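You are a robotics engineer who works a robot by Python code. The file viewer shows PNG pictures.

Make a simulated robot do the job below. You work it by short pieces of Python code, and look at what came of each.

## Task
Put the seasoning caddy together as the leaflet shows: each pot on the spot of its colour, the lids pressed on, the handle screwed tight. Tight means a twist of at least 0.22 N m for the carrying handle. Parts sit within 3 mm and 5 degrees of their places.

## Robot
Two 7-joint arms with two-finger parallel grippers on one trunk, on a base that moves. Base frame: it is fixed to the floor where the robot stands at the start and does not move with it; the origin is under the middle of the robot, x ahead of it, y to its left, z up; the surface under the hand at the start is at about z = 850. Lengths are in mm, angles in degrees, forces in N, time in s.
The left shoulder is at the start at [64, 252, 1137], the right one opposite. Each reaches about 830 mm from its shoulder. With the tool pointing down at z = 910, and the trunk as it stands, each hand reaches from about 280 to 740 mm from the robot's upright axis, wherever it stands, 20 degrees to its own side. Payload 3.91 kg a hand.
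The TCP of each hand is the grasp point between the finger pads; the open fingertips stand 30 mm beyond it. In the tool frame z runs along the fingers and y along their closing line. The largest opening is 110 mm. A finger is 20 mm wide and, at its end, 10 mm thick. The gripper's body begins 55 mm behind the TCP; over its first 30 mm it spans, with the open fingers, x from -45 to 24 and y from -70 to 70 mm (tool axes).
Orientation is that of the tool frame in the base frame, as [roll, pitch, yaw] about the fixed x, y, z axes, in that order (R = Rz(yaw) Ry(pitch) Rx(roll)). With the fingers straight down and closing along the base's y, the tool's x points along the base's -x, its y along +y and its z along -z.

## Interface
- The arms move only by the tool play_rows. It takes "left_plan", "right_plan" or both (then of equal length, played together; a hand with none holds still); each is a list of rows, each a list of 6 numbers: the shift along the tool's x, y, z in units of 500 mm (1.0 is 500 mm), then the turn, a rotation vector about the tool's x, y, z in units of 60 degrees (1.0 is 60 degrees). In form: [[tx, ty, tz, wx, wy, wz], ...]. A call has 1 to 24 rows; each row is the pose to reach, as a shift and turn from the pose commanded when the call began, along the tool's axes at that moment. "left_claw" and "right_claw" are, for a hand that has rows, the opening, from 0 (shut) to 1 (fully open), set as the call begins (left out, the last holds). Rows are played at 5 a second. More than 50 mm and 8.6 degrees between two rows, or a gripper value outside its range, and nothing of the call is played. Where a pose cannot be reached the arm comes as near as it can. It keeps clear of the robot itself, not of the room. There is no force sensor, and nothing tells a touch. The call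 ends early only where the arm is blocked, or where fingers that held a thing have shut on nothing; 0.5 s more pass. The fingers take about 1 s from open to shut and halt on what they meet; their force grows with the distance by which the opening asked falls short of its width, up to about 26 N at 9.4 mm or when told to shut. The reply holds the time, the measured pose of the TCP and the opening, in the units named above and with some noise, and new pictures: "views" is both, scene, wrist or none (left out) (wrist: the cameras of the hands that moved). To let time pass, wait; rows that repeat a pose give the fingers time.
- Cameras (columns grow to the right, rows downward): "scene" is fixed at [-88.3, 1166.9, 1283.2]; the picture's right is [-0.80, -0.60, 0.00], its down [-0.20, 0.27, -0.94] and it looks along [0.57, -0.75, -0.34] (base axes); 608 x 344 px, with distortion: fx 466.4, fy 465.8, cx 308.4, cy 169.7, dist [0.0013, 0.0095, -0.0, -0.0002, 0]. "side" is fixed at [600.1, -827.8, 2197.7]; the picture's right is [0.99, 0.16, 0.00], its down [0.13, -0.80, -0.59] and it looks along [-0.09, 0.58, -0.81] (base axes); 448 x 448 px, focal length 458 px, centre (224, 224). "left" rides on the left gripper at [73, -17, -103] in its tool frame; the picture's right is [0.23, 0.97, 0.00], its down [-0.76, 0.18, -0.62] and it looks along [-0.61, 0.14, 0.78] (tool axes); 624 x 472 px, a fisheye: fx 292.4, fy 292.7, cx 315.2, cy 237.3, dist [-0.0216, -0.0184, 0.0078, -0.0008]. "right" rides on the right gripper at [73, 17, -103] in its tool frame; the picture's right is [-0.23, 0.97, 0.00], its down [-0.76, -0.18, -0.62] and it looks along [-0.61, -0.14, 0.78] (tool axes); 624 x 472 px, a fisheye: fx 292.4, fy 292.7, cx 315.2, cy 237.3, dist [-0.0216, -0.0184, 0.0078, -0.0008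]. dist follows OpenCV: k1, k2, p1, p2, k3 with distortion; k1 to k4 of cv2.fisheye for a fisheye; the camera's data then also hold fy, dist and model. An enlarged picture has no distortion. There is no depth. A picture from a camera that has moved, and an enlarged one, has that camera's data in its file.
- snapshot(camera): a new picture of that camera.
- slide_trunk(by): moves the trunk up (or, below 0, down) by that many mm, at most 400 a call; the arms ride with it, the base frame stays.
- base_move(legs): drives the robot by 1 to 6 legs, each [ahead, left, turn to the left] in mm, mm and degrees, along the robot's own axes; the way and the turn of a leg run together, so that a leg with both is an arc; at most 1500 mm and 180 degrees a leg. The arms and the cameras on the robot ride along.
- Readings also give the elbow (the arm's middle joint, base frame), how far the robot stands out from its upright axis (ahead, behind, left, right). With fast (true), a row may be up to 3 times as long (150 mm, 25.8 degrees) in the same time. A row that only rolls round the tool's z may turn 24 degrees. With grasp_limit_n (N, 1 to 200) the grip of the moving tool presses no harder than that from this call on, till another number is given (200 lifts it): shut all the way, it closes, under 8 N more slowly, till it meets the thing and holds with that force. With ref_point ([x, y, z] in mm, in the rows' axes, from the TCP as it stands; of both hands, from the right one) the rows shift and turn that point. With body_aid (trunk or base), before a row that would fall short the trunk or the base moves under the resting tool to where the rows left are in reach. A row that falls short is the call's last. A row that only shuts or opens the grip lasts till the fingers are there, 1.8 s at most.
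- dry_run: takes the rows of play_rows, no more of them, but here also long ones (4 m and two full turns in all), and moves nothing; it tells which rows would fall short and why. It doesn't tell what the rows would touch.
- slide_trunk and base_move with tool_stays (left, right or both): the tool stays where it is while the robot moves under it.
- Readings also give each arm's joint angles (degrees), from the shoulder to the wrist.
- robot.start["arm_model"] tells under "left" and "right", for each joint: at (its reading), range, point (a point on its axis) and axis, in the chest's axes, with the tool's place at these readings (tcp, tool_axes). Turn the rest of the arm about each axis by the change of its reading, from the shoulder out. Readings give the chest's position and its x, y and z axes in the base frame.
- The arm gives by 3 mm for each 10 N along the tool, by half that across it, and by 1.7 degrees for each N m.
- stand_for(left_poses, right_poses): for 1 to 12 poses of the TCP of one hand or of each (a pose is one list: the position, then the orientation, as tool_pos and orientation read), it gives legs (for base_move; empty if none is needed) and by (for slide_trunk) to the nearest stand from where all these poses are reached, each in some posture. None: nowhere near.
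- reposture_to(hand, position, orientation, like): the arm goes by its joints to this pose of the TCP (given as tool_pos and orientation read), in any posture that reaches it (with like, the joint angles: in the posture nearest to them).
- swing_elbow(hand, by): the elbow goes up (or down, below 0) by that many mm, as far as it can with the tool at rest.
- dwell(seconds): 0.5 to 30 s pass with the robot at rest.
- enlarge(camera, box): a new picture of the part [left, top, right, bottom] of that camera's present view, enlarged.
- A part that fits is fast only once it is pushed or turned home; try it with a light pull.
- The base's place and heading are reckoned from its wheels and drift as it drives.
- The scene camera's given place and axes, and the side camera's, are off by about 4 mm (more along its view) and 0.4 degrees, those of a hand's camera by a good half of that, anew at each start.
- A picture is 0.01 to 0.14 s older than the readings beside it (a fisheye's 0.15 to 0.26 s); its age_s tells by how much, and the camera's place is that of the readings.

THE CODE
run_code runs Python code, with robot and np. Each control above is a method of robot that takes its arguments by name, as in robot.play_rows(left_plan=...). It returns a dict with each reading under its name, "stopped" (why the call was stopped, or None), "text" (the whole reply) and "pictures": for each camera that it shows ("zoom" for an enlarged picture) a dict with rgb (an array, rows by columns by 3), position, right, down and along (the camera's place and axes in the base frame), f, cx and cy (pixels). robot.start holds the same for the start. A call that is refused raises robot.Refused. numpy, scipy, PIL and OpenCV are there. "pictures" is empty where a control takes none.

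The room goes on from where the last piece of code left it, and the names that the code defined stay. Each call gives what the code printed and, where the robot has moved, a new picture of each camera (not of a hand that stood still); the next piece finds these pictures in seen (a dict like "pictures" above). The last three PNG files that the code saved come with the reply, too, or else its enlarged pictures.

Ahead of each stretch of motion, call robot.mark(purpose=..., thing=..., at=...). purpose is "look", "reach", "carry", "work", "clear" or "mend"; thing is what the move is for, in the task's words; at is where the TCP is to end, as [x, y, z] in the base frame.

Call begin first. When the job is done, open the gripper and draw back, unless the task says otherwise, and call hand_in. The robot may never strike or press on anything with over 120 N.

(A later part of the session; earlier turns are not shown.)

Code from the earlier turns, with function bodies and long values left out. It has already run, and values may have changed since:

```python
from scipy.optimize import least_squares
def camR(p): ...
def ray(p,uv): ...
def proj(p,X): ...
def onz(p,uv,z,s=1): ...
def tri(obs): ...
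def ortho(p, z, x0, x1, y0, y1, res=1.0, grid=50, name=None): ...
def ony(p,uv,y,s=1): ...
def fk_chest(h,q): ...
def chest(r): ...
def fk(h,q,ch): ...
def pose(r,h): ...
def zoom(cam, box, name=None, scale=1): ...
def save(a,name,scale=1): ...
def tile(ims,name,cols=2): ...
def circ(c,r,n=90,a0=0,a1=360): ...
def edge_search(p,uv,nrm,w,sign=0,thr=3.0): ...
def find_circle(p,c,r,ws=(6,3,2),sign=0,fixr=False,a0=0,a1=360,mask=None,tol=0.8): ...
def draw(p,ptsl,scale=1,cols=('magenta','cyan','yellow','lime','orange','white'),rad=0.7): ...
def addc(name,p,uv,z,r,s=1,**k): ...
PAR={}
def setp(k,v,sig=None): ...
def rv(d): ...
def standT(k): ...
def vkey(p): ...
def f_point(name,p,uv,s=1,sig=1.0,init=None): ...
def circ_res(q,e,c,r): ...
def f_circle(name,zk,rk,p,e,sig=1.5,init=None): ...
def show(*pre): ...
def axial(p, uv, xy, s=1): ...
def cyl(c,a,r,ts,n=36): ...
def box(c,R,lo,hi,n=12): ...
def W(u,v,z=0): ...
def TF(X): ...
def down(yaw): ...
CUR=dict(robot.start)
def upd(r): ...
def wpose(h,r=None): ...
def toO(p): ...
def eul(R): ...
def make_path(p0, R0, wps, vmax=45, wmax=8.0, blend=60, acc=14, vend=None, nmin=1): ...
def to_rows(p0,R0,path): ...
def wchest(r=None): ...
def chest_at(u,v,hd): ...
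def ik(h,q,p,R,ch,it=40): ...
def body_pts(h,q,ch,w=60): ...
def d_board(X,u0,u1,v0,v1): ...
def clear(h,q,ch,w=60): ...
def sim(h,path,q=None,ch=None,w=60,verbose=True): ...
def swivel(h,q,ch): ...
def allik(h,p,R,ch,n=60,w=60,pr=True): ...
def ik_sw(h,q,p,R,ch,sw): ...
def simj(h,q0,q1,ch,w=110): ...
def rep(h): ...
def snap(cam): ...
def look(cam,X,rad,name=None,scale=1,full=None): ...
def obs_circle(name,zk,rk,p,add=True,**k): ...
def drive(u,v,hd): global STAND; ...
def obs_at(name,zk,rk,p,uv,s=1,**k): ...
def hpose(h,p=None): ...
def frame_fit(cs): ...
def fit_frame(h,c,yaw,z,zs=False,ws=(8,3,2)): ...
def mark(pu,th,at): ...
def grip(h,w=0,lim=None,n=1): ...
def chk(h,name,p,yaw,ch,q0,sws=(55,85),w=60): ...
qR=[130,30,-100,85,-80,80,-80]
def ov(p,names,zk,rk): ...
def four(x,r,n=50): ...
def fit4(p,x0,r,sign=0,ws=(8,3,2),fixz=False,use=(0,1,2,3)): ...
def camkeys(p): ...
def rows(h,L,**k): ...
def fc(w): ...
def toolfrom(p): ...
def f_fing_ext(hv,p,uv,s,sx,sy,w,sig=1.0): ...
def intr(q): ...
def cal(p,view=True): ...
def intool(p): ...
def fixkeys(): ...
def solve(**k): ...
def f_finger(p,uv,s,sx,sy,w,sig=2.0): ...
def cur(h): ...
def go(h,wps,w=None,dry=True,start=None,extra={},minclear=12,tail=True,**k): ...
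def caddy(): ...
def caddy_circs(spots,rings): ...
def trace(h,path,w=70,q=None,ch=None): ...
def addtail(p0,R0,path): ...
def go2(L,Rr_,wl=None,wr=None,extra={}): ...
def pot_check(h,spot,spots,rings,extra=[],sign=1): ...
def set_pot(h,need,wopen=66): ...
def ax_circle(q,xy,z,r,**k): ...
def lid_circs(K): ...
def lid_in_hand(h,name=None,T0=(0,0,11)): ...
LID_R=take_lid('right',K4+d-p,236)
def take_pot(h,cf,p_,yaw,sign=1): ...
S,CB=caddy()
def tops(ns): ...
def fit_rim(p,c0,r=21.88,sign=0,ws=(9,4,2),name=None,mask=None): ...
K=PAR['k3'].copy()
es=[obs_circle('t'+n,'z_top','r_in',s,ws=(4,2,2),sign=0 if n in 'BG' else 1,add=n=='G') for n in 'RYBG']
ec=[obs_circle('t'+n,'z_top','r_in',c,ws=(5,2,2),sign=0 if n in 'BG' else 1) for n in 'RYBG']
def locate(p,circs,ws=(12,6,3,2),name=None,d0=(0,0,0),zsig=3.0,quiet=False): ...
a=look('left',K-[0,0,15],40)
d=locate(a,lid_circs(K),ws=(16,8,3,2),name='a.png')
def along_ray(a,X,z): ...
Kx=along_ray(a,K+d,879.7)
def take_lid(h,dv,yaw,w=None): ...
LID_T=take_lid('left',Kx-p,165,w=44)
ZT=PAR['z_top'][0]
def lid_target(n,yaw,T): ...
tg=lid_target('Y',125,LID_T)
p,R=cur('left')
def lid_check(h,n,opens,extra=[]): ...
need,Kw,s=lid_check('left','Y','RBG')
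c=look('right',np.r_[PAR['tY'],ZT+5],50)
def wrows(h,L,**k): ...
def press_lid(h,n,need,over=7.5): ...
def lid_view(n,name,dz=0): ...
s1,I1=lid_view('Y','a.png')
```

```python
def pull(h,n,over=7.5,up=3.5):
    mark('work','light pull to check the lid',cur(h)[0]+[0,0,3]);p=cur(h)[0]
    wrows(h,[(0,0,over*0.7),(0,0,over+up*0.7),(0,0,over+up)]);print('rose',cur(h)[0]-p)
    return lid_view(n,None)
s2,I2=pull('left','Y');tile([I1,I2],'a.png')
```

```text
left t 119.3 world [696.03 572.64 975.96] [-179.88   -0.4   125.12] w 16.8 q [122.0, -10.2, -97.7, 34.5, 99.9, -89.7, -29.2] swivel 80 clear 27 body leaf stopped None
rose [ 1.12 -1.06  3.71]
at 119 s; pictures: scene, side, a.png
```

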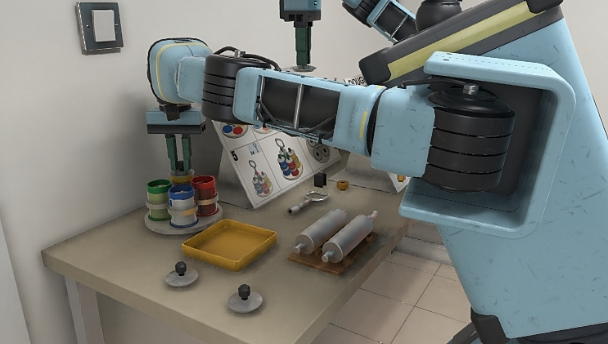

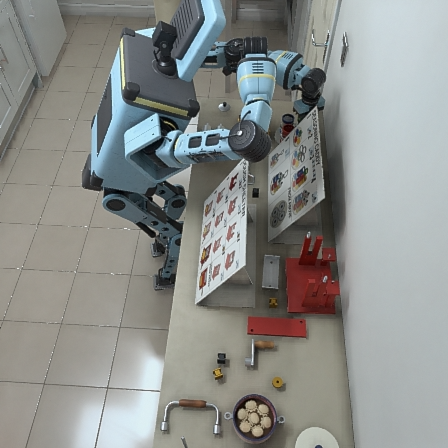

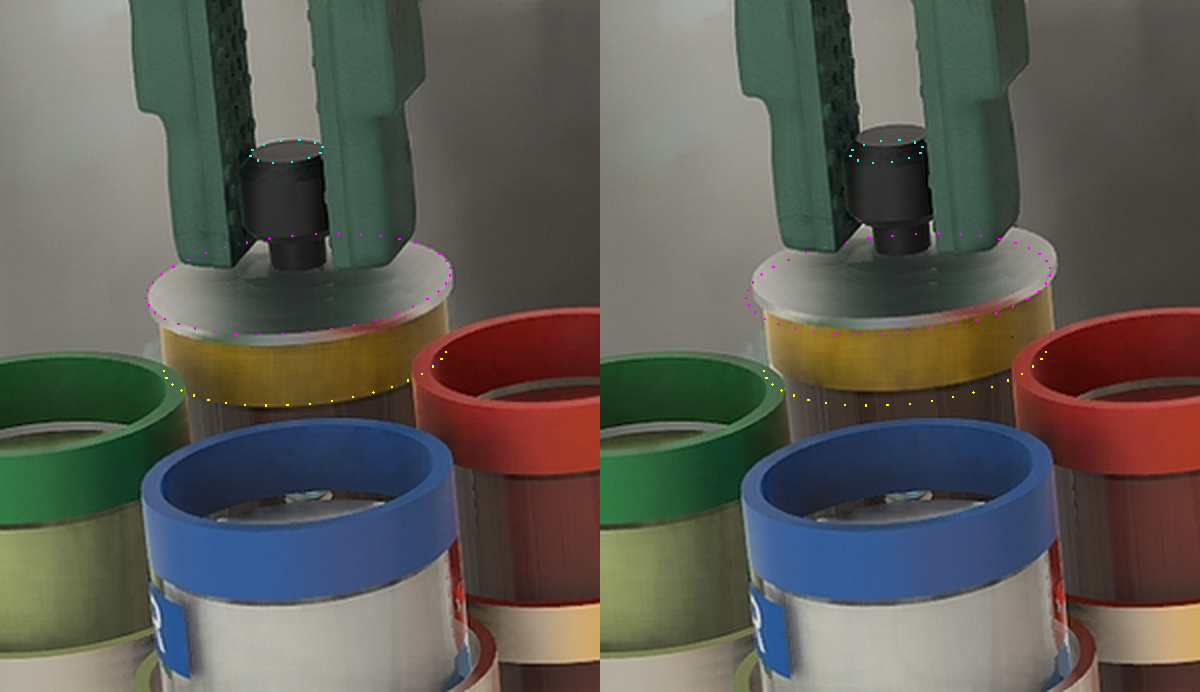

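```python
def putback(h,dx=0,dy=0,dn=3.9,w=44):
    wrows(h,[(dx,dy,-dn*0.5),(dx,dy,-dn)]);mark('clear','lid',cur(h)[0]+[0,0,40]);grip(h,w)
putback('left',0.5,0.8)
def to_lid(k,yaw,what):
    p,R=cur('left');K=PAR[k].copy();mark('reach',what,K+[0,0,11]);dirv=(K-p)*[1,1,0];dirv/=np.linalg.norm(dirv)
    go('left',[(p+[0,0,42],R),(p+dirv*130+[0,0,45],None),(K+[0,0,80],down(yaw)),(K+[0,0,42],None)],blend=(20,60,32),vmax=44,vend=10)
    a=look('left',K-[0,0,15],40);d=locate(a,lid_circs(K),ws=(20,8,3,2),name='a.png');p,R=hpose('left',a);print(K+d,K+d-p)
    return along_ray(a,K+d,(K[2]*2+d[2])/2)-p
dv=to_lid('k2',160,'lid for the green pot');print(dv)
```

```text
left t 119.8 world [696.36 574.06 971.66] [-179.88   -0.3   125.12] w 16.8 q [121.6, -10.4, -97.7, 34.0, 99.7, -89.5, -29.5] swivel 80 clear 28 body leaf stopped None
left t 120.6 world [694.97 573.69 971.46] [-179.88   -0.3   125.22] w 43.2 q [121.5, -10.2, -97.7, 34.2, 99.7, -89.3, -29.4] swivel 80 clear 29 body leaf stopped None
rows 13 predicted clear 27 ('body', 'leaf', 0) q [ 125.   46. -104.  111.   92.  -80.   25.] err 0.0
left t 123.4 world [478.12 757.92 923.88] [179.91   0.39 159.42] w 43.2 q [127.0, 45.9, -107.4, 110.4, 93.2, -78.0, 24.0] swivel 78 clear 248 body wall stopped None
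  miss [2.47 0.92 0.56] [-0.08 -0.39 -0.49]
left shift [ 1.18 -0.05 -1.08] [118, 32, 14]
[476.88 755.87 880.  ] [ -1.33   0.13 -43.41]
[ -1.6    0.18 -42.86]
at 123 s; pictures: scene, left, side, a.png
```

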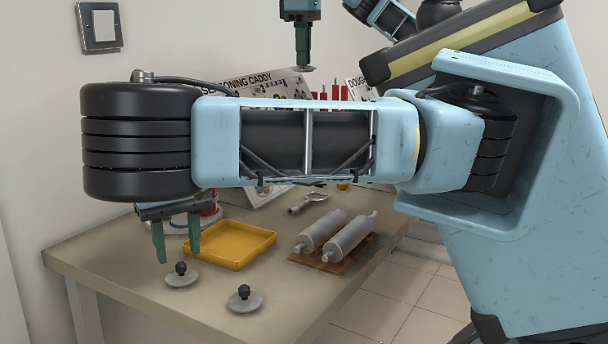

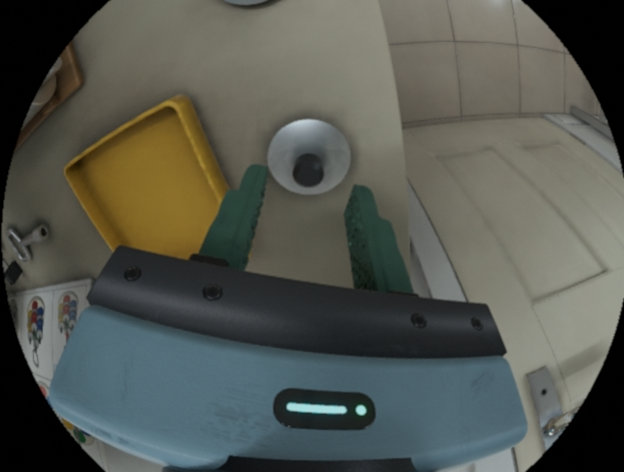

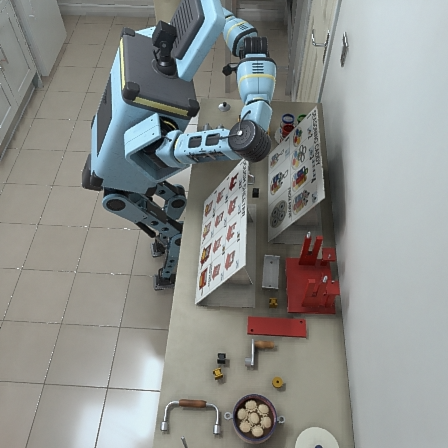

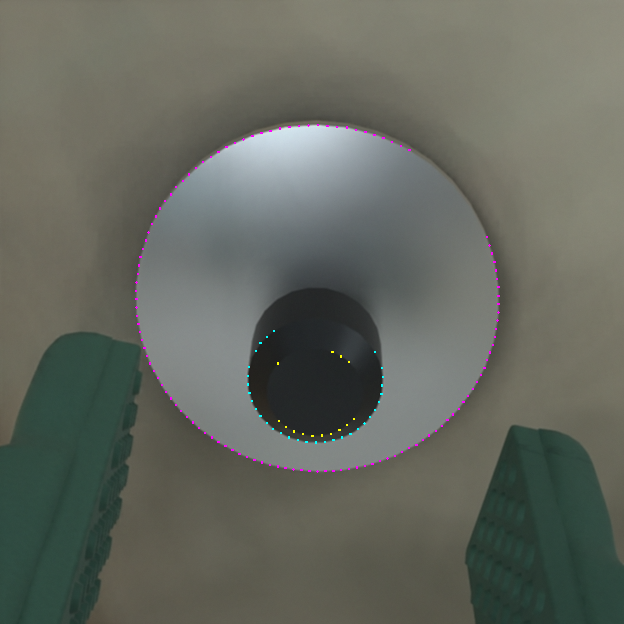

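```python
LID_T=take_lid('left',dv,160)
tg=lid_target('G',180,LID_T);mark('carry','lid for the green pot',tg);p,R=cur('left')
r=go('left',[(p+[0,0,100],None),(tg+[0,0,38],down(180)),(tg+[0,0,11],None)],blend=(80,20),vmax=42,vend=7)
need,Kw,s=lid_check('left','G','RB')
c=look('right',np.r_[PAR['tG'],ZT+5],50);draw(c,[proj(cal(c),circ(Kw-[0,0,25],26.5,50)),proj(cal(c),circ(np.r_[PAR['tG'],ZT],24.9,50)),proj(cal(c),circ(np.r_[PAR['sY'],ZT+2],26.5,50))],1).save('c.png')
```

```text
rows 4 predicted clear 245 ('body', 'leaf', 3) q [ 124.   45. -109.  110.   90.  -75.   25.] err 0.0
left t 124.7 world [476.62 757.74 892.98] [179.71   0.09 159.92] w 43.2 q [124.5, 45.2, -109.9, 109.9, 90.1, -74.9, 25.2] swivel 77 clear 245 body leaf stopped None
  miss [ 0.11  0.33 -0.87] [ 0.28 -0.12  0.01]
left t 125.4 world [476.72 757.75 893.18] [-179.99   -0.31  160.12] w 16.6 q [124.4, 45.2, -109.7, 109.6, 90.6, -75.1, 25.1] swivel 77 clear 245 body leaf stopped None
left shift [ 0.48 -0.03 -1.03] [70, 14, 8]
knob top in tool [-0.47  0.13 12.03]
tcp [476.81 757.64 892.84]
rows 14 predicted clear 54 ('body', 'wall', 13) q [ 125.   -0. -103.   44.  105.  -87.   25.] err 0.0
left t 128.4 world [688.28 634.34 982.65] [-179.99    0.09 -179.98] w 16.6 q [125.2, 0.0, -102.1, 44.7, 104.4, -87.4, 25.0] swivel 76 clear 54 body wall stopped None
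  miss [ 0.44 -1.17 -0.91] [-0.03 -0.16  0.04]
left shift [ 1.91 -0.44 -0.62] [109, 76, 10]
left shift [ 0.21 -0.01 -0.2 ] [61, 14, 9]
knob top in tool [-0.68  0.12 12.23]
need [  0.63   1.7  -10.67] tilt [ 0.23 -0.05]
at 128 s; pictures: scene, left, side, a.png, b.png, c.png
```

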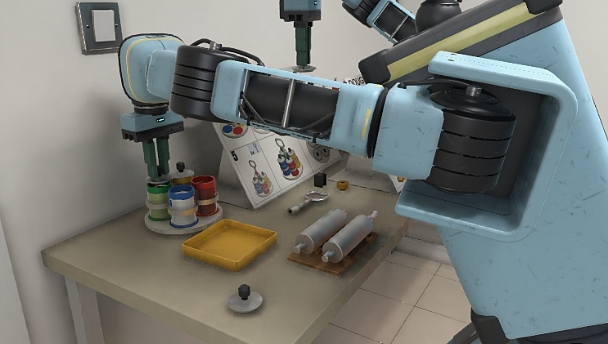

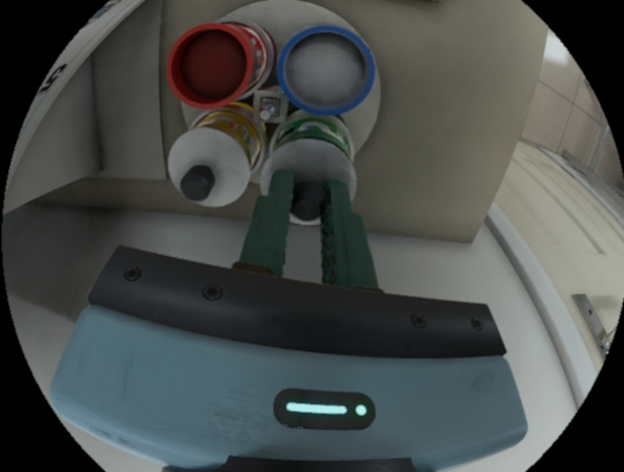

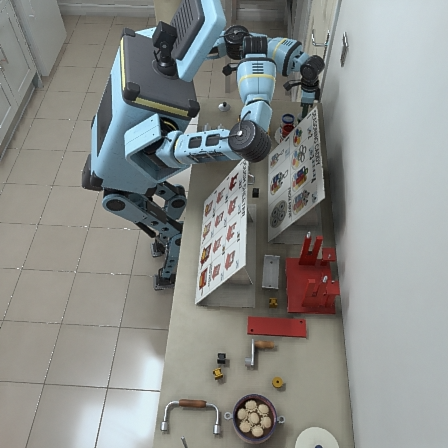

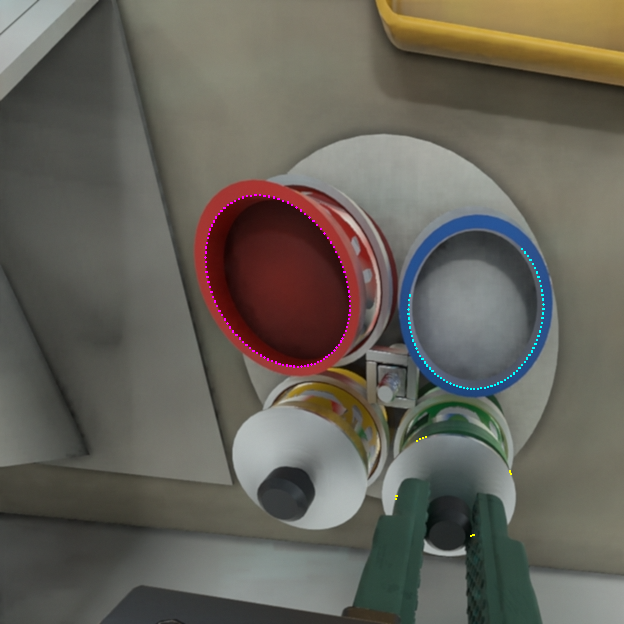

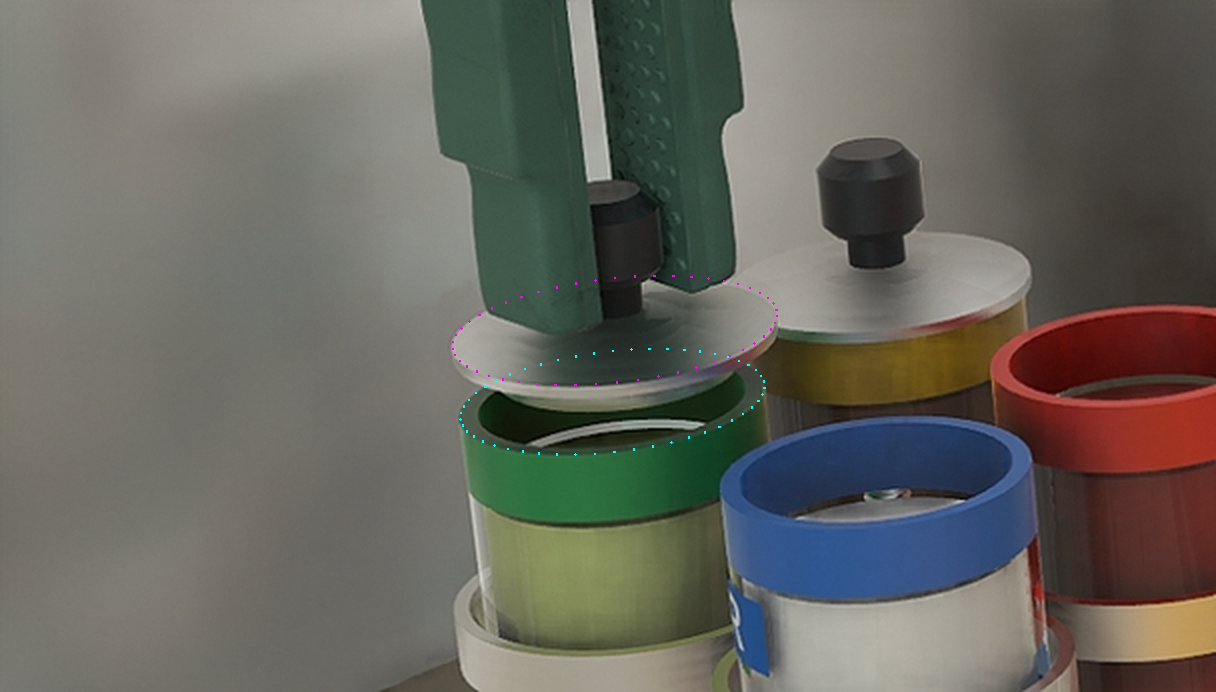

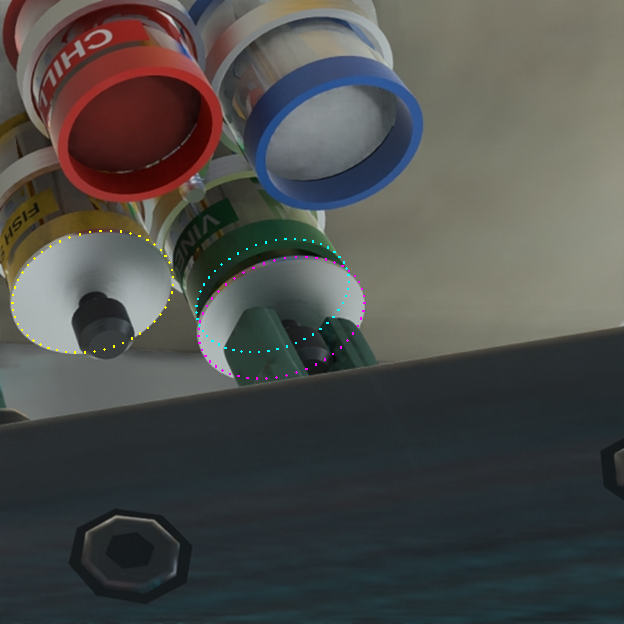

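```python
press_lid('left','G',need*[1,0.9,1]);s1,I1=lid_view('G',None)
s2,I2=pull('left','G');tile([I1,I2],'a.png')
```

```text
left t 129.8 world [688.   635.82 972.15] [-179.89    0.39 -179.98] w 16.6 q [124.0, 0.3, -102.0, 44.8, 103.5, -86.4, 24.9] swivel 76 clear 55 body wall stopped None
moved [ -0.14   2.42 -10.68] commanded -18.169647032494368
left t 130.8 world [688.33 635.34 977.15] [ 179.91    0.09 -179.98] w 16.6 q [124.3, 0.2, -101.7, 44.7, 103.5, -87.0, 24.9] swivel 76 clear 54 body wall stopped None
rose [-0.67 -0.38  4.38]
at 131 s; pictures: scene, left, side, a.png
```

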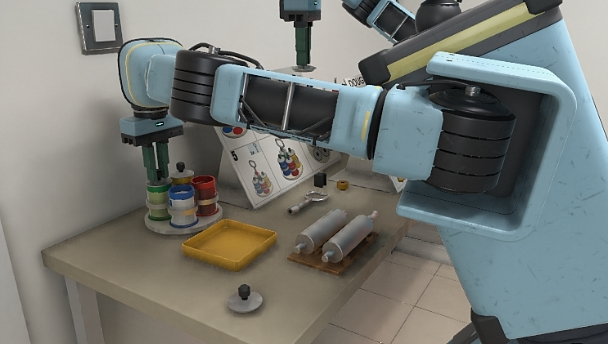

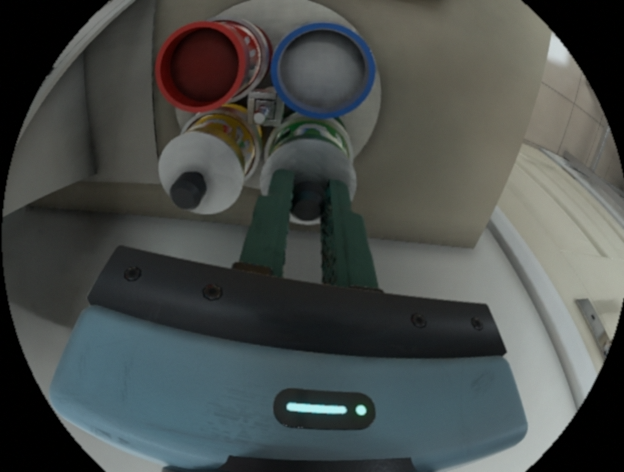

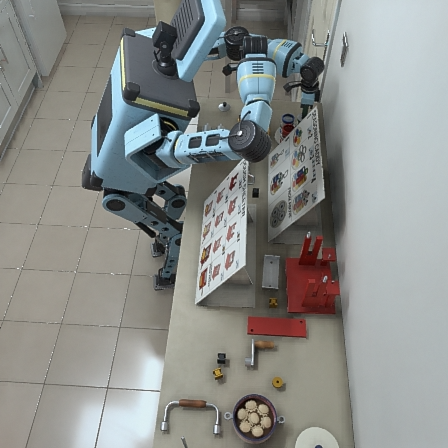

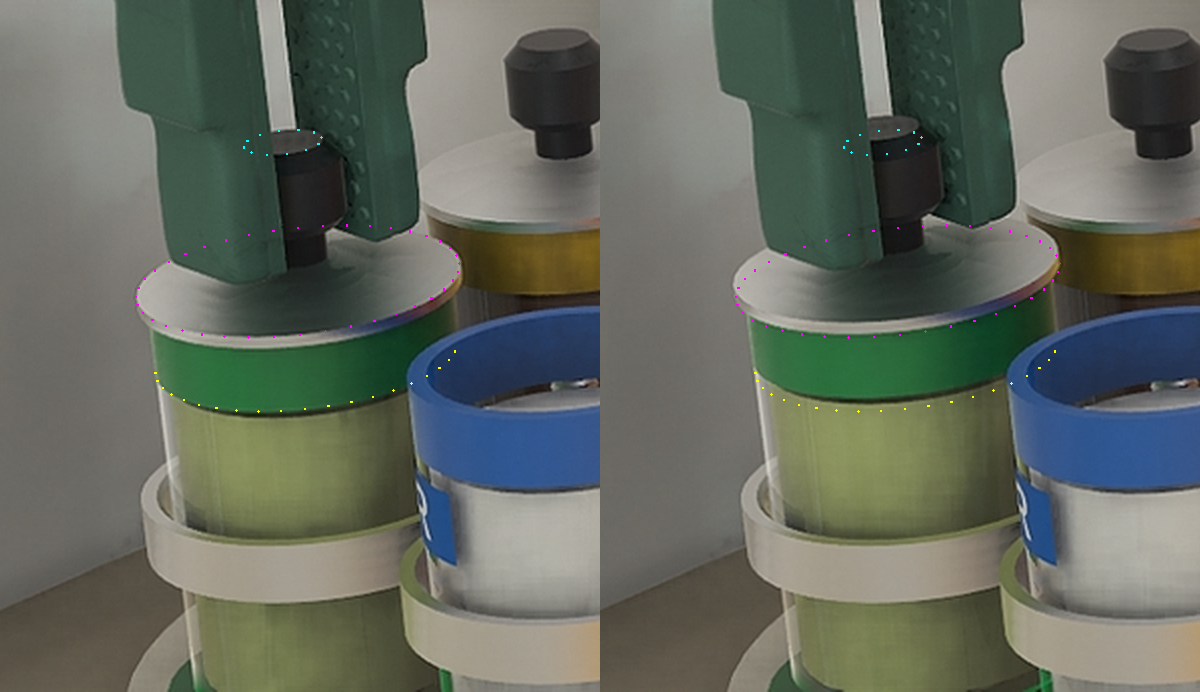

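```python
putback('left',0.2,0)
dv=to_lid('k1',150,'lid for the red pot');print(dv)
```

```text
left t 131.3 world [688.33 635.24 972.45] [ 179.91    0.09 -179.98] w 16.6 q [124.0, 0.2, -101.7, 44.6, 103.3, -86.8, 24.8] swivel 77 clear 54 body wall stopped None
left t 132.1 world [689.24 637.19 972.25] [ 179.91    0.09 -179.98] w 43.5 q [123.9, 0.2, -101.7, 44.7, 103.2, -86.7, 24.9] swivel 77 clear 54 body wall stopped None
rows 15 predicted clear 53 ('body', 'wall', 0) q [ 128.   61. -108.  138.   88.  -80.   28.] err 0.0
left t 135.3 world [345.65 741.98 924.81] [-179.88   -0.21  150.02] w 43.5 q [129.5, 61.2, -109.0, 138.4, 88.3, -80.3, 27.8] swivel 81 clear 319 body leaf stopped None
  miss [-0.4  -0.6   1.83] [-0.03  0.16  0.12]
left shift [ 0.48 -1.07 -1.08] [118, 32, 15]
[346.74 740.37 880.12] [  0.66   0.68 -45.11]
[  0.4    0.77 -44.58]
at 135 s; pictures: scene, left, side, a.png
```

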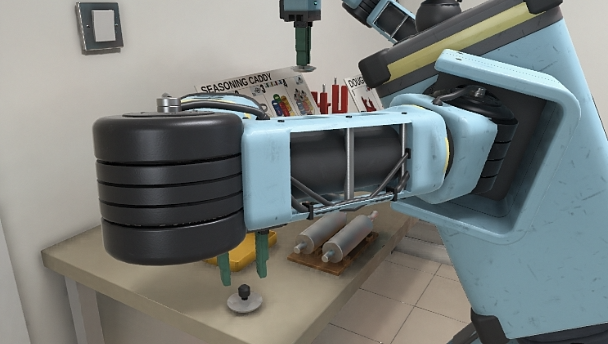

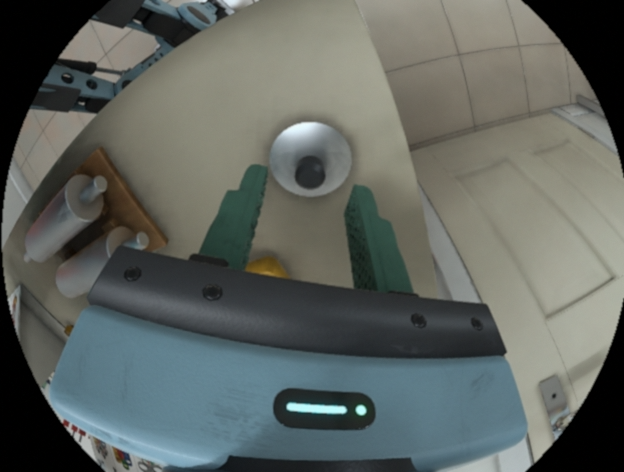

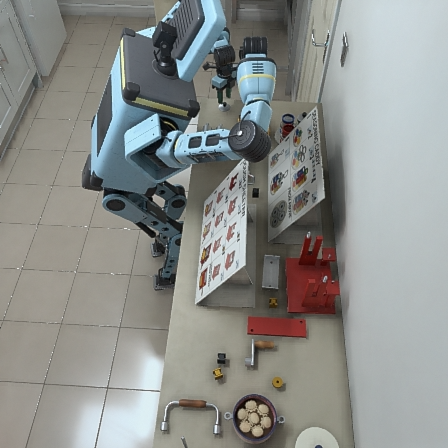

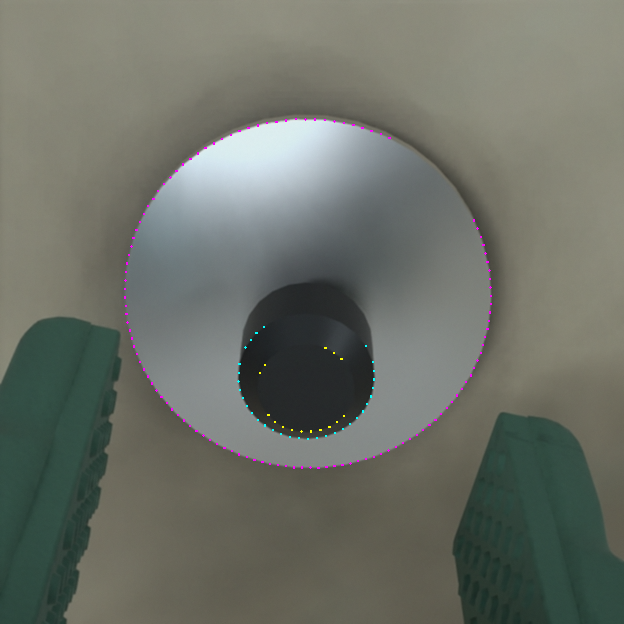

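```python
LID_T=take_lid('left',dv,150)
tg=lid_target('R',128,LID_T);mark('carry','lid for the red pot',tg);p,R=cur('left')
r=go('left',[(p+[0,0,90],None),(tg+[0,0,36],down(128)),(tg+[0,0,11],None)],blend=(75,20),vmax=44,vend=7)
need,Kw,s=lid_check('left','R','B')
c=look('right',np.r_[PAR['tR'],ZT+5],50);draw(c,[proj(cal(c),circ(Kw-[0,0,25],26.5,50)),proj(cal(c),circ(np.r_[PAR['tR'],ZT],24.9,50)),proj(cal(c),circ(np.r_[PAR['sG'],ZT+2],26.5,50))],1).save('c.png')
```

```text
rows 4 predicted clear 308 ('body', 'leaf', 3) q [ 125.   60. -112.  137.   82.  -77.   29.] err 0.0
left t 136.5 world [345.98 743.09 891.91] [-179.88   -0.11  149.52] w 43.5 q [126.0, 60.2, -112.7, 137.1, 82.4, -76.8, 27.9] swivel 79 clear 308 body leaf stopped None
  miss [ 0.33  1.36 -0.67] [-0.03  0.15 -0.38]
left t 137.3 world [345.69 742.87 892.11] [179.72  -0.11 149.52] w 16.5 q [125.9, 60.2, -112.7, 137.4, 82.0, -76.8, 28.2] swivel 79 clear 308 body leaf stopped None
left shift [-0.18  0.19 -0.32] [81, 17, 19]
knob top in tool [ 0.25  0.08 11.32]
tcp [346.33 742.78 891.68]
rows 16 predicted clear 37 ('body', 'leaf', 15) q [ 127.    3. -100.   67.  103.  -85.   -9.] err 0.0
left t 140.6 world [635.07 566.23 982.97] [-179.98    0.2   128.12] w 16.5 q [126.6, 3.3, -99.9, 66.2, 102.9, -85.4, -9.0] swivel 77 clear 37 body leaf stopped None
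  miss [ 1.08 -0.07 -0.11] [-0.2  -0.16  0.15]
left shift [-1.  -0.7  7.8] [44, 13]
left shift [ 0.   -0.06  0.01] [68, 21, 25]
knob top in tool [ 0.2   0.04 11.31]
need [-2.03 -0.31 -3.01] tilt [ 0.22 -0.23]
at 141 s; pictures: scene, left, side, a.png, b.png, c.png
```

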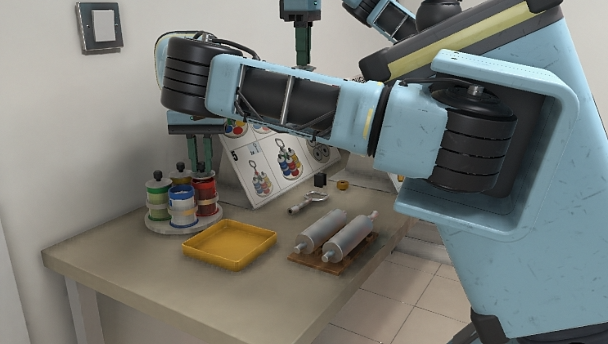

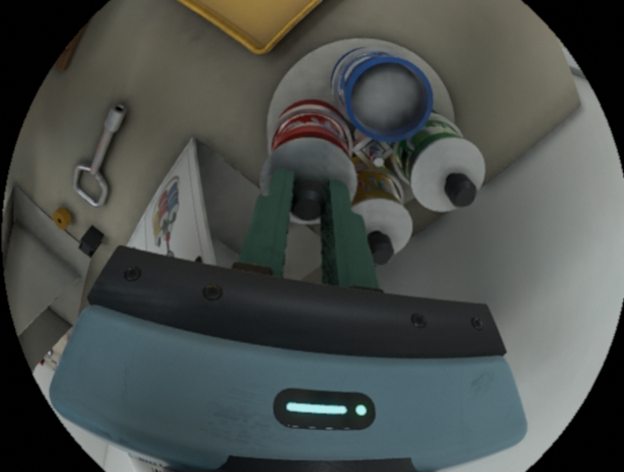

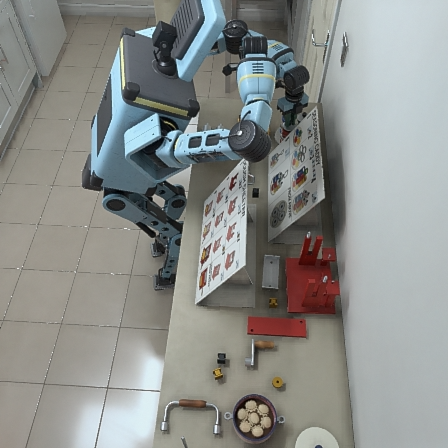

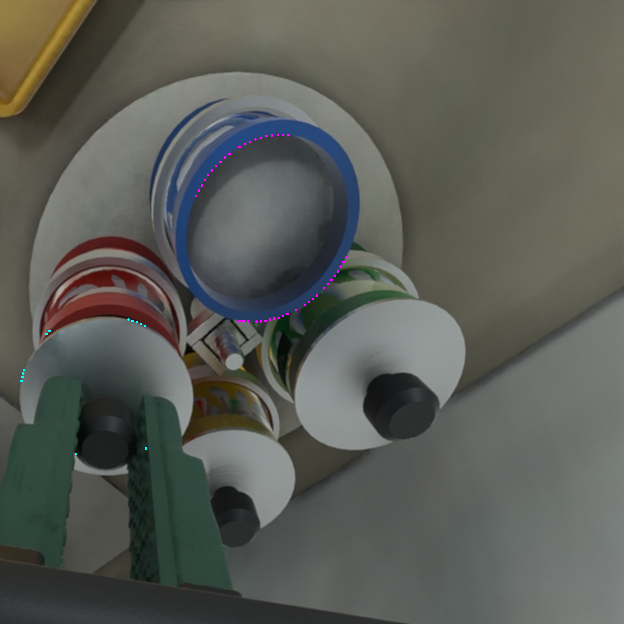

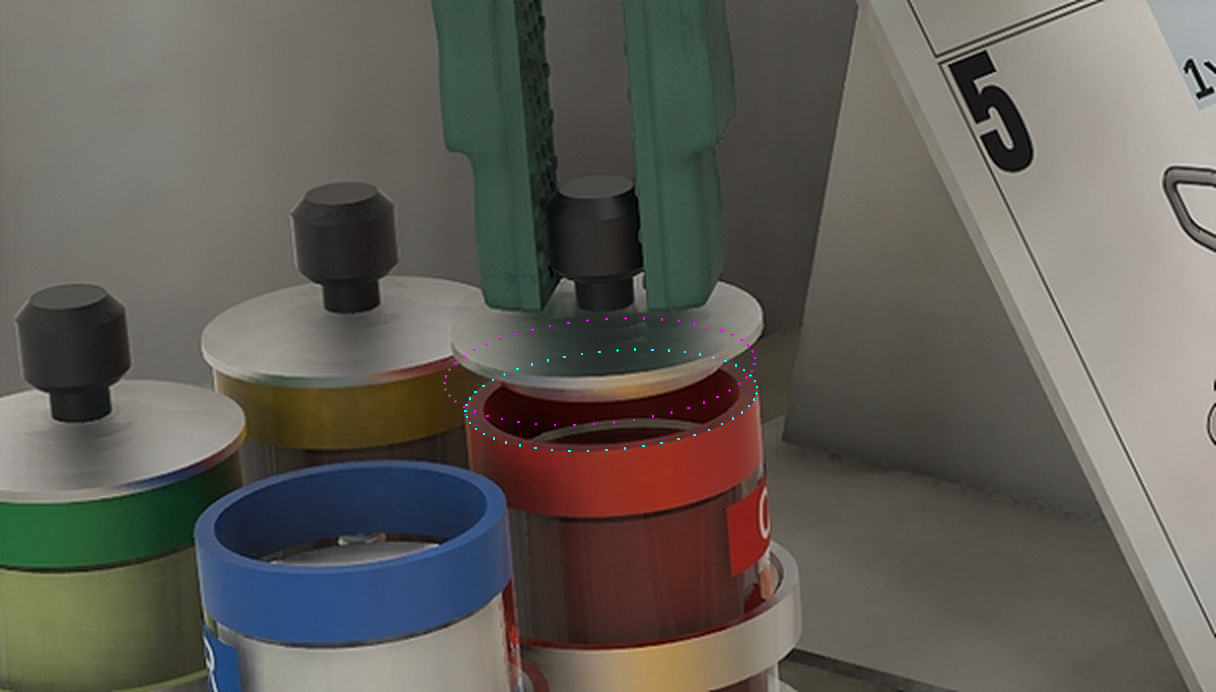

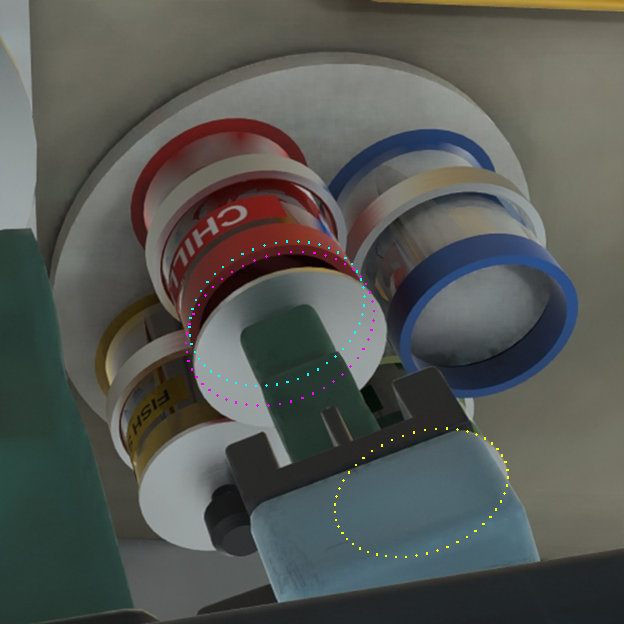

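```python
def lid_check(h,n,opens,closed=''):
    a=look(h,CB+[0,0,70],75);d=locate(a,[(CB,79.9,-1)]+[(np.r_[PAR['t'+k],ZT+2],26.5,-1) for k in closed],ws=(10,5,3))
    d=locate(a,tops(opens)+[(np.r_[PAR['t'+k],ZT],24.9,0) for k in opens+n]+[(CB,79.9,-1)],ws=(4,3,2),d0=d,name='a.png');p,R=hpose(h,a)
    T=lid_in_hand(h,T0=LID_T if h=='left' else LID_R);Kw=p+R@T-d;need=np.r_[PAR['t'+n],ZT+27]-Kw;print('need',need,'tilt',np.degrees(R[:2,2]))
    s=look('scene',np.r_[PAR['t'+n],ZT+10],60)
    draw(s,[proj(cal(s),circ(Kw-[0,0,25],26.5,50)),proj(cal(s),circ(np.r_[PAR['t'+n],ZT],24.9,50))],2).crop((300,100,900,600)).save('b.png')
    return need,Kw,s
need,Kw,s=lid_check('left','R','B','GY')
```

```text
left shift [ 0.81  0.95 -2.8 ] [26, 105, 56]
left shift [ 0.84  0.4  -2.81] [106, 115, 44, 48]
left shift [ 0.   -0.06  0.01] [68, 20, 26]
knob top in tool [ 0.2   0.04 11.31]
need [ -0.2    0.78 -13.62] tilt [ 0.22 -0.23]
at 141 s; pictures: a.png, b.png
```

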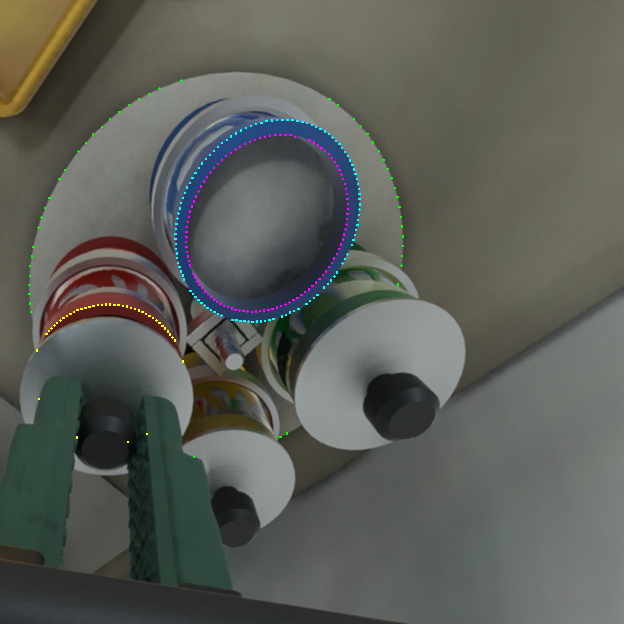

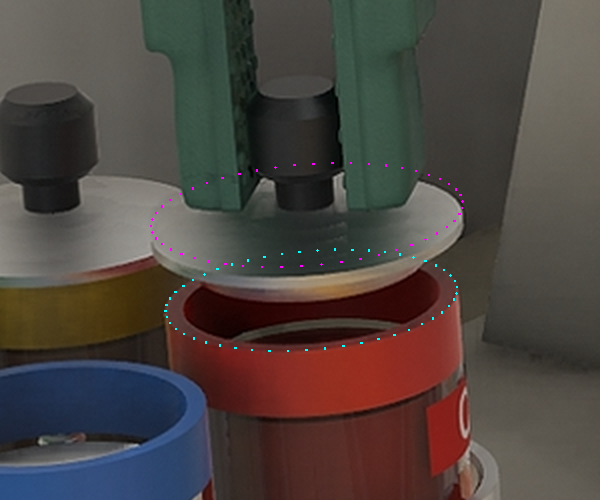

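```python
press_lid('left','R',np.array([-0.35,0.65,-11.9]));s1,I1=lid_view('R',None)
s2,I2=pull('left','R');tile([I1,I2],'a.png')
hr=look('right',[497,385,857],78,'b.png',2)
```

```text
left t 142.0 world [633.74 566.77 972.17] [179.92   0.3  128.12] w 16.5 q [125.4, 3.5, -100.1, 66.5, 101.8, -84.5, -8.7] swivel 77 clear 34 body leaf stopped None
moved [ -0.98   0.89 -10.88] commanded -19.4
left t 142.9 world [634.42 567.3  974.97] [-179.88    0.2   128.12] w 16.5 q [125.6, 3.5, -99.7, 66.6, 101.9, -85.0, -8.7] swivel 78 clear 36 body leaf stopped None
rose [0.32 0.07 2.5 ]
at 143 s; pictures: scene, left, side, a.png, b.png
```

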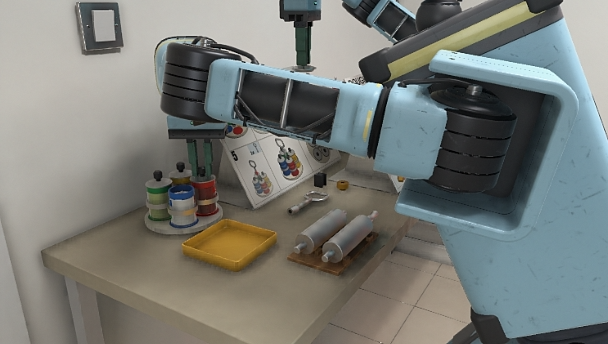

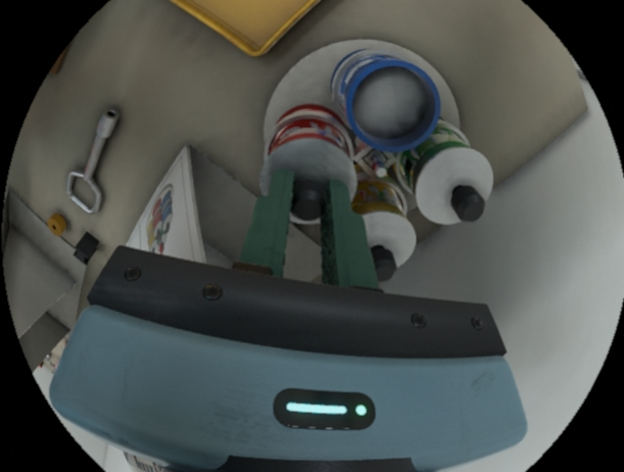

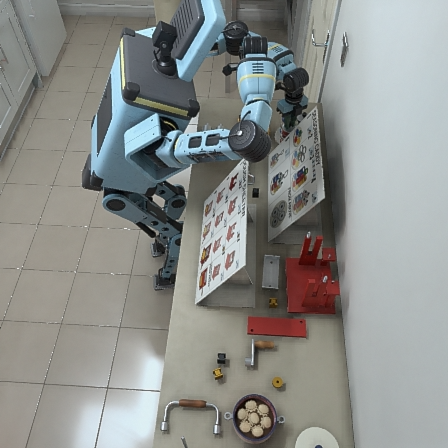

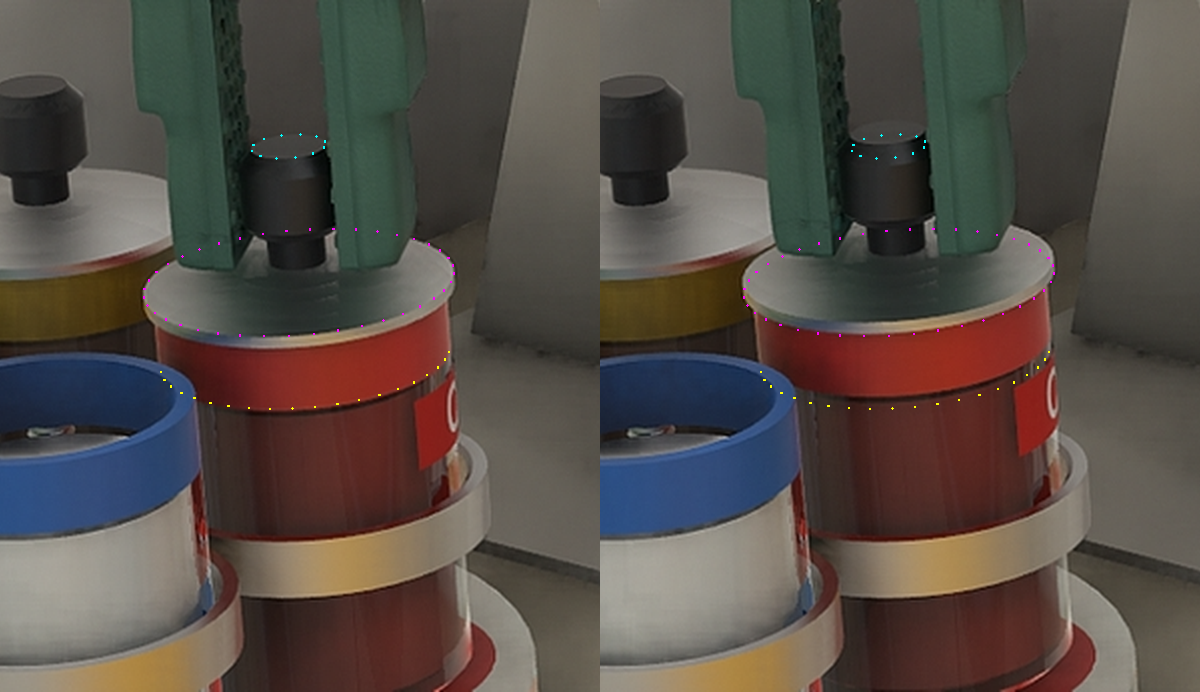

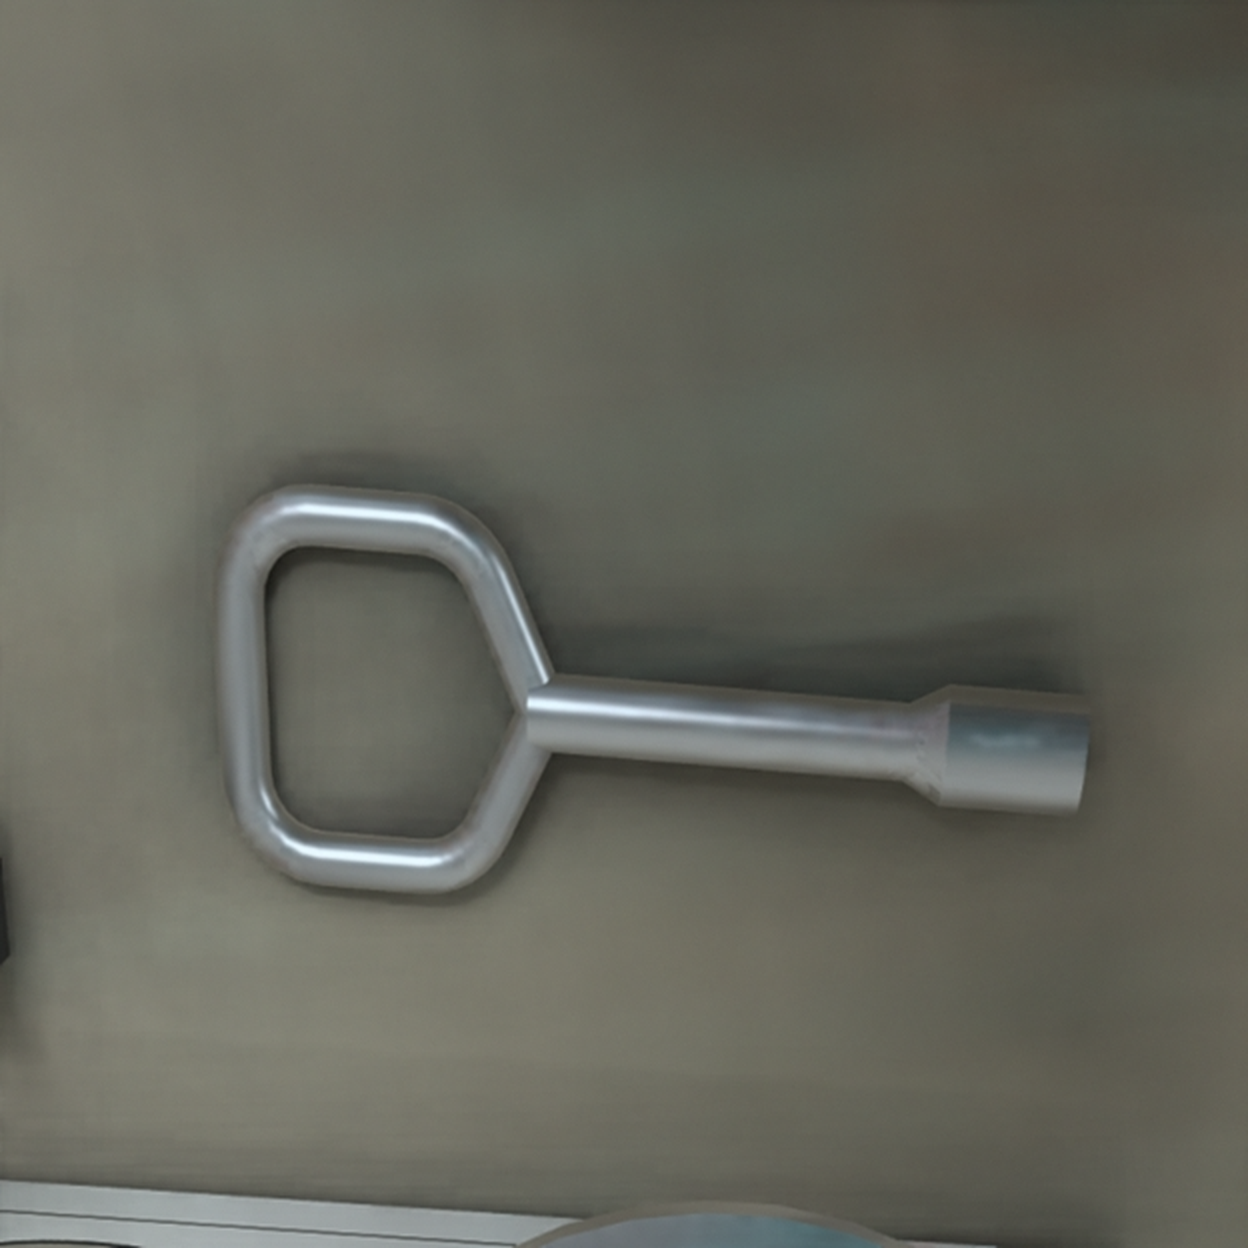

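```python
putback('left',0,0,dn=3.2)
q=cal(hr)
pts=onz(q,[(1089,760),(218,670),(268,670),(370,487),(365,549),(385,836),(380,890),(740,687),(735,764),(1020,689),(1010,810),(948,745),(912,740),(526,712)],856,2)
ax=pts[0]-(pts[3]+pts[6])/2;ax/=np.linalg.norm(ax);print('axis yaw',np.degrees(np.arctan2(ax[1],ax[0])),'end',pts[0],PAR['hend'])
print(np.c_[(pts-pts[0])@-ax,(pts-pts[0])@np.cross([0,0,1],ax)].round(1).tolist())
ch=wchest();HY=np.degrees(np.arctan2(ax[1],ax[0]))
Gp=pts[0]-ax*60;Gp[2]=881
q0,e=ik_sw('left',[123,-11,-107,88,97,-72,-6],Gp,down(HY),ch,70)
def horiz(az): # tool z horizontal at azimuth az, tool x down
    z=np.array([np.cos(np.radians(az)),np.sin(np.radians(az)),0]);x=np.array([0,0,-1.]);return np.array([x,np.cross(z,x),z]).T
for az,Hh in ((-84,W(540,440,1045)),(-30,W(560,450,1045)),(-5,W(580,470,1045))):
    print(az);pa=make_path(Gp,down(HY),[(Gp+[0,0,70],down(HY)),(Hh,horiz(az))],blend=40)
    trace('left',pa[2::3]+[pa[-1]],12,q0,ch)
    chk('right','H',Hh+[0,0,70],az+180,ch,qR,(80,))
```

```text
left t 143.8 world [633.96 566.38 972.07] [-179.98    0.2   128.12] w 16.5 q [125.3, 3.6, -99.8, 66.8, 101.6, -84.8, -8.5] swivel 78 clear 36 body leaf stopped None
left t 144.3 world [633.86 566.37 972.17] [-179.98    0.3   128.12] w 43.6 q [125.3, 3.6, -99.8, 66.8, 101.6, -84.8, -8.5] swivel 78 clear 36 body leaf stopped None
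axis yaw 95.11662256290987 end [491.31 457.42 856.  ] [489.3  455.17 858.2 ]
[[0.0, 0.0], [138.6, 1.9], [130.8, 2.5], [114.5, 28.0], [115.4, 20.0], [112.7, -19.8], [113.6, -28.0], [56.7, 5.9], [56.6, -5.0], [12.6, 9.1], [11.6, -8.2], [22.9, 0.4], [28.7, 0.6], [90.2, -0.2]]
-84
[535. 351. 944.] [ 130.   -9. -103.   90.  104.  -75.   -8.] e0 sw 70 82 fing leaf
[536. 370. 975.] [125.   8. -97. 103. 101. -60. -11.] e0 sw 80 95 fing leaf
[537. 394. 999.] [115.  23. -89. 110. 104. -46. -22.] e0 sw 91 103 body leaf
[ 539.  419. 1024.] [ 98.  32. -77. 113. 117. -38. -43.] e0 sw 104 113 body leaf
[ 540.  438. 1043.] [ 82.  33. -63. 112. 131. -38. -63.] e0 sw 117 121 body leaf
[ 540.  440. 1045.] [ 80.  33. -62. 111. 133. -38. -64.] e0 sw 118 121 body leaf
r H [140  21 -87 105 -66  95   8] e0 sw80 c79 upper
-30
[535. 350. 941.] [ 130.   -9. -103.   90.  103.  -75.   -8.] e0 sw 70 80 fing leaf
[540. 368. 971.] [ 132.    5. -102.  106.   91.  -59.    8.] e0 sw 72 88 fing leaf
[546. 391. 992.] [ 129.   17. -102.  121.   65.  -47.   33.] e0 sw 76 92 fing leaf
[ 551.  415. 1013.] [115.  28. -95. 131.  32. -48.  54.] e0 sw 88 97 fing leaf
[ 557.  438. 1034.] [ 97.  33. -86. 136.   1. -50.  68.] e0 sw 102 103 fing leaf
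[ 560.  450. 1045.] [ 87.  34. -81. 136. -14. -51.  75.] e0 sw 109 109 fing leaf
[ 560.  450. 1045.] [ 87.  34. -81. 136. -14. -51.  75.] e0 sw 109 109 fing leaf
r H [139  19 -88 100 -67  95 -49] e0 sw80 c77 upper
-5
[537. 352. 944.] [ 130.   -8. -103.   90.  104.  -75.   -9.] e0 sw 70 80 fing leaf
[544. 371. 970.] [ 134.    3. -104.  107.   88.  -60.   15.] e0 sw 69 84 fing leaf
[553. 396. 989.] [ 133.   13. -105.  121.   59.  -54.   46.] e0 sw 70 84 fing leaf
[ 562.  422. 1009.] [ 125.   20. -103.  131.   29.  -65.   70.] e0 sw 78 85 fing leaf
[ 572.  448. 1028.] [ 115.   22. -102.  135.    2.  -79.   86.] e0 sw 86 94 fing leaf
[ 579.  468. 1044.] [ 108.   21. -102.  134.  -15.  -90.   94.] e0 sw 90 99 fing leaf
[ 580.  470. 1045.] [ 108.   21. -102.  134.  -17.  -91.   95.] e0 sw 90 100 fing leaf
r H [139  16 -89  93 -68  96 -78] e0 sw80 c75 upper
at 144 s; pictures: scene, left, side
```

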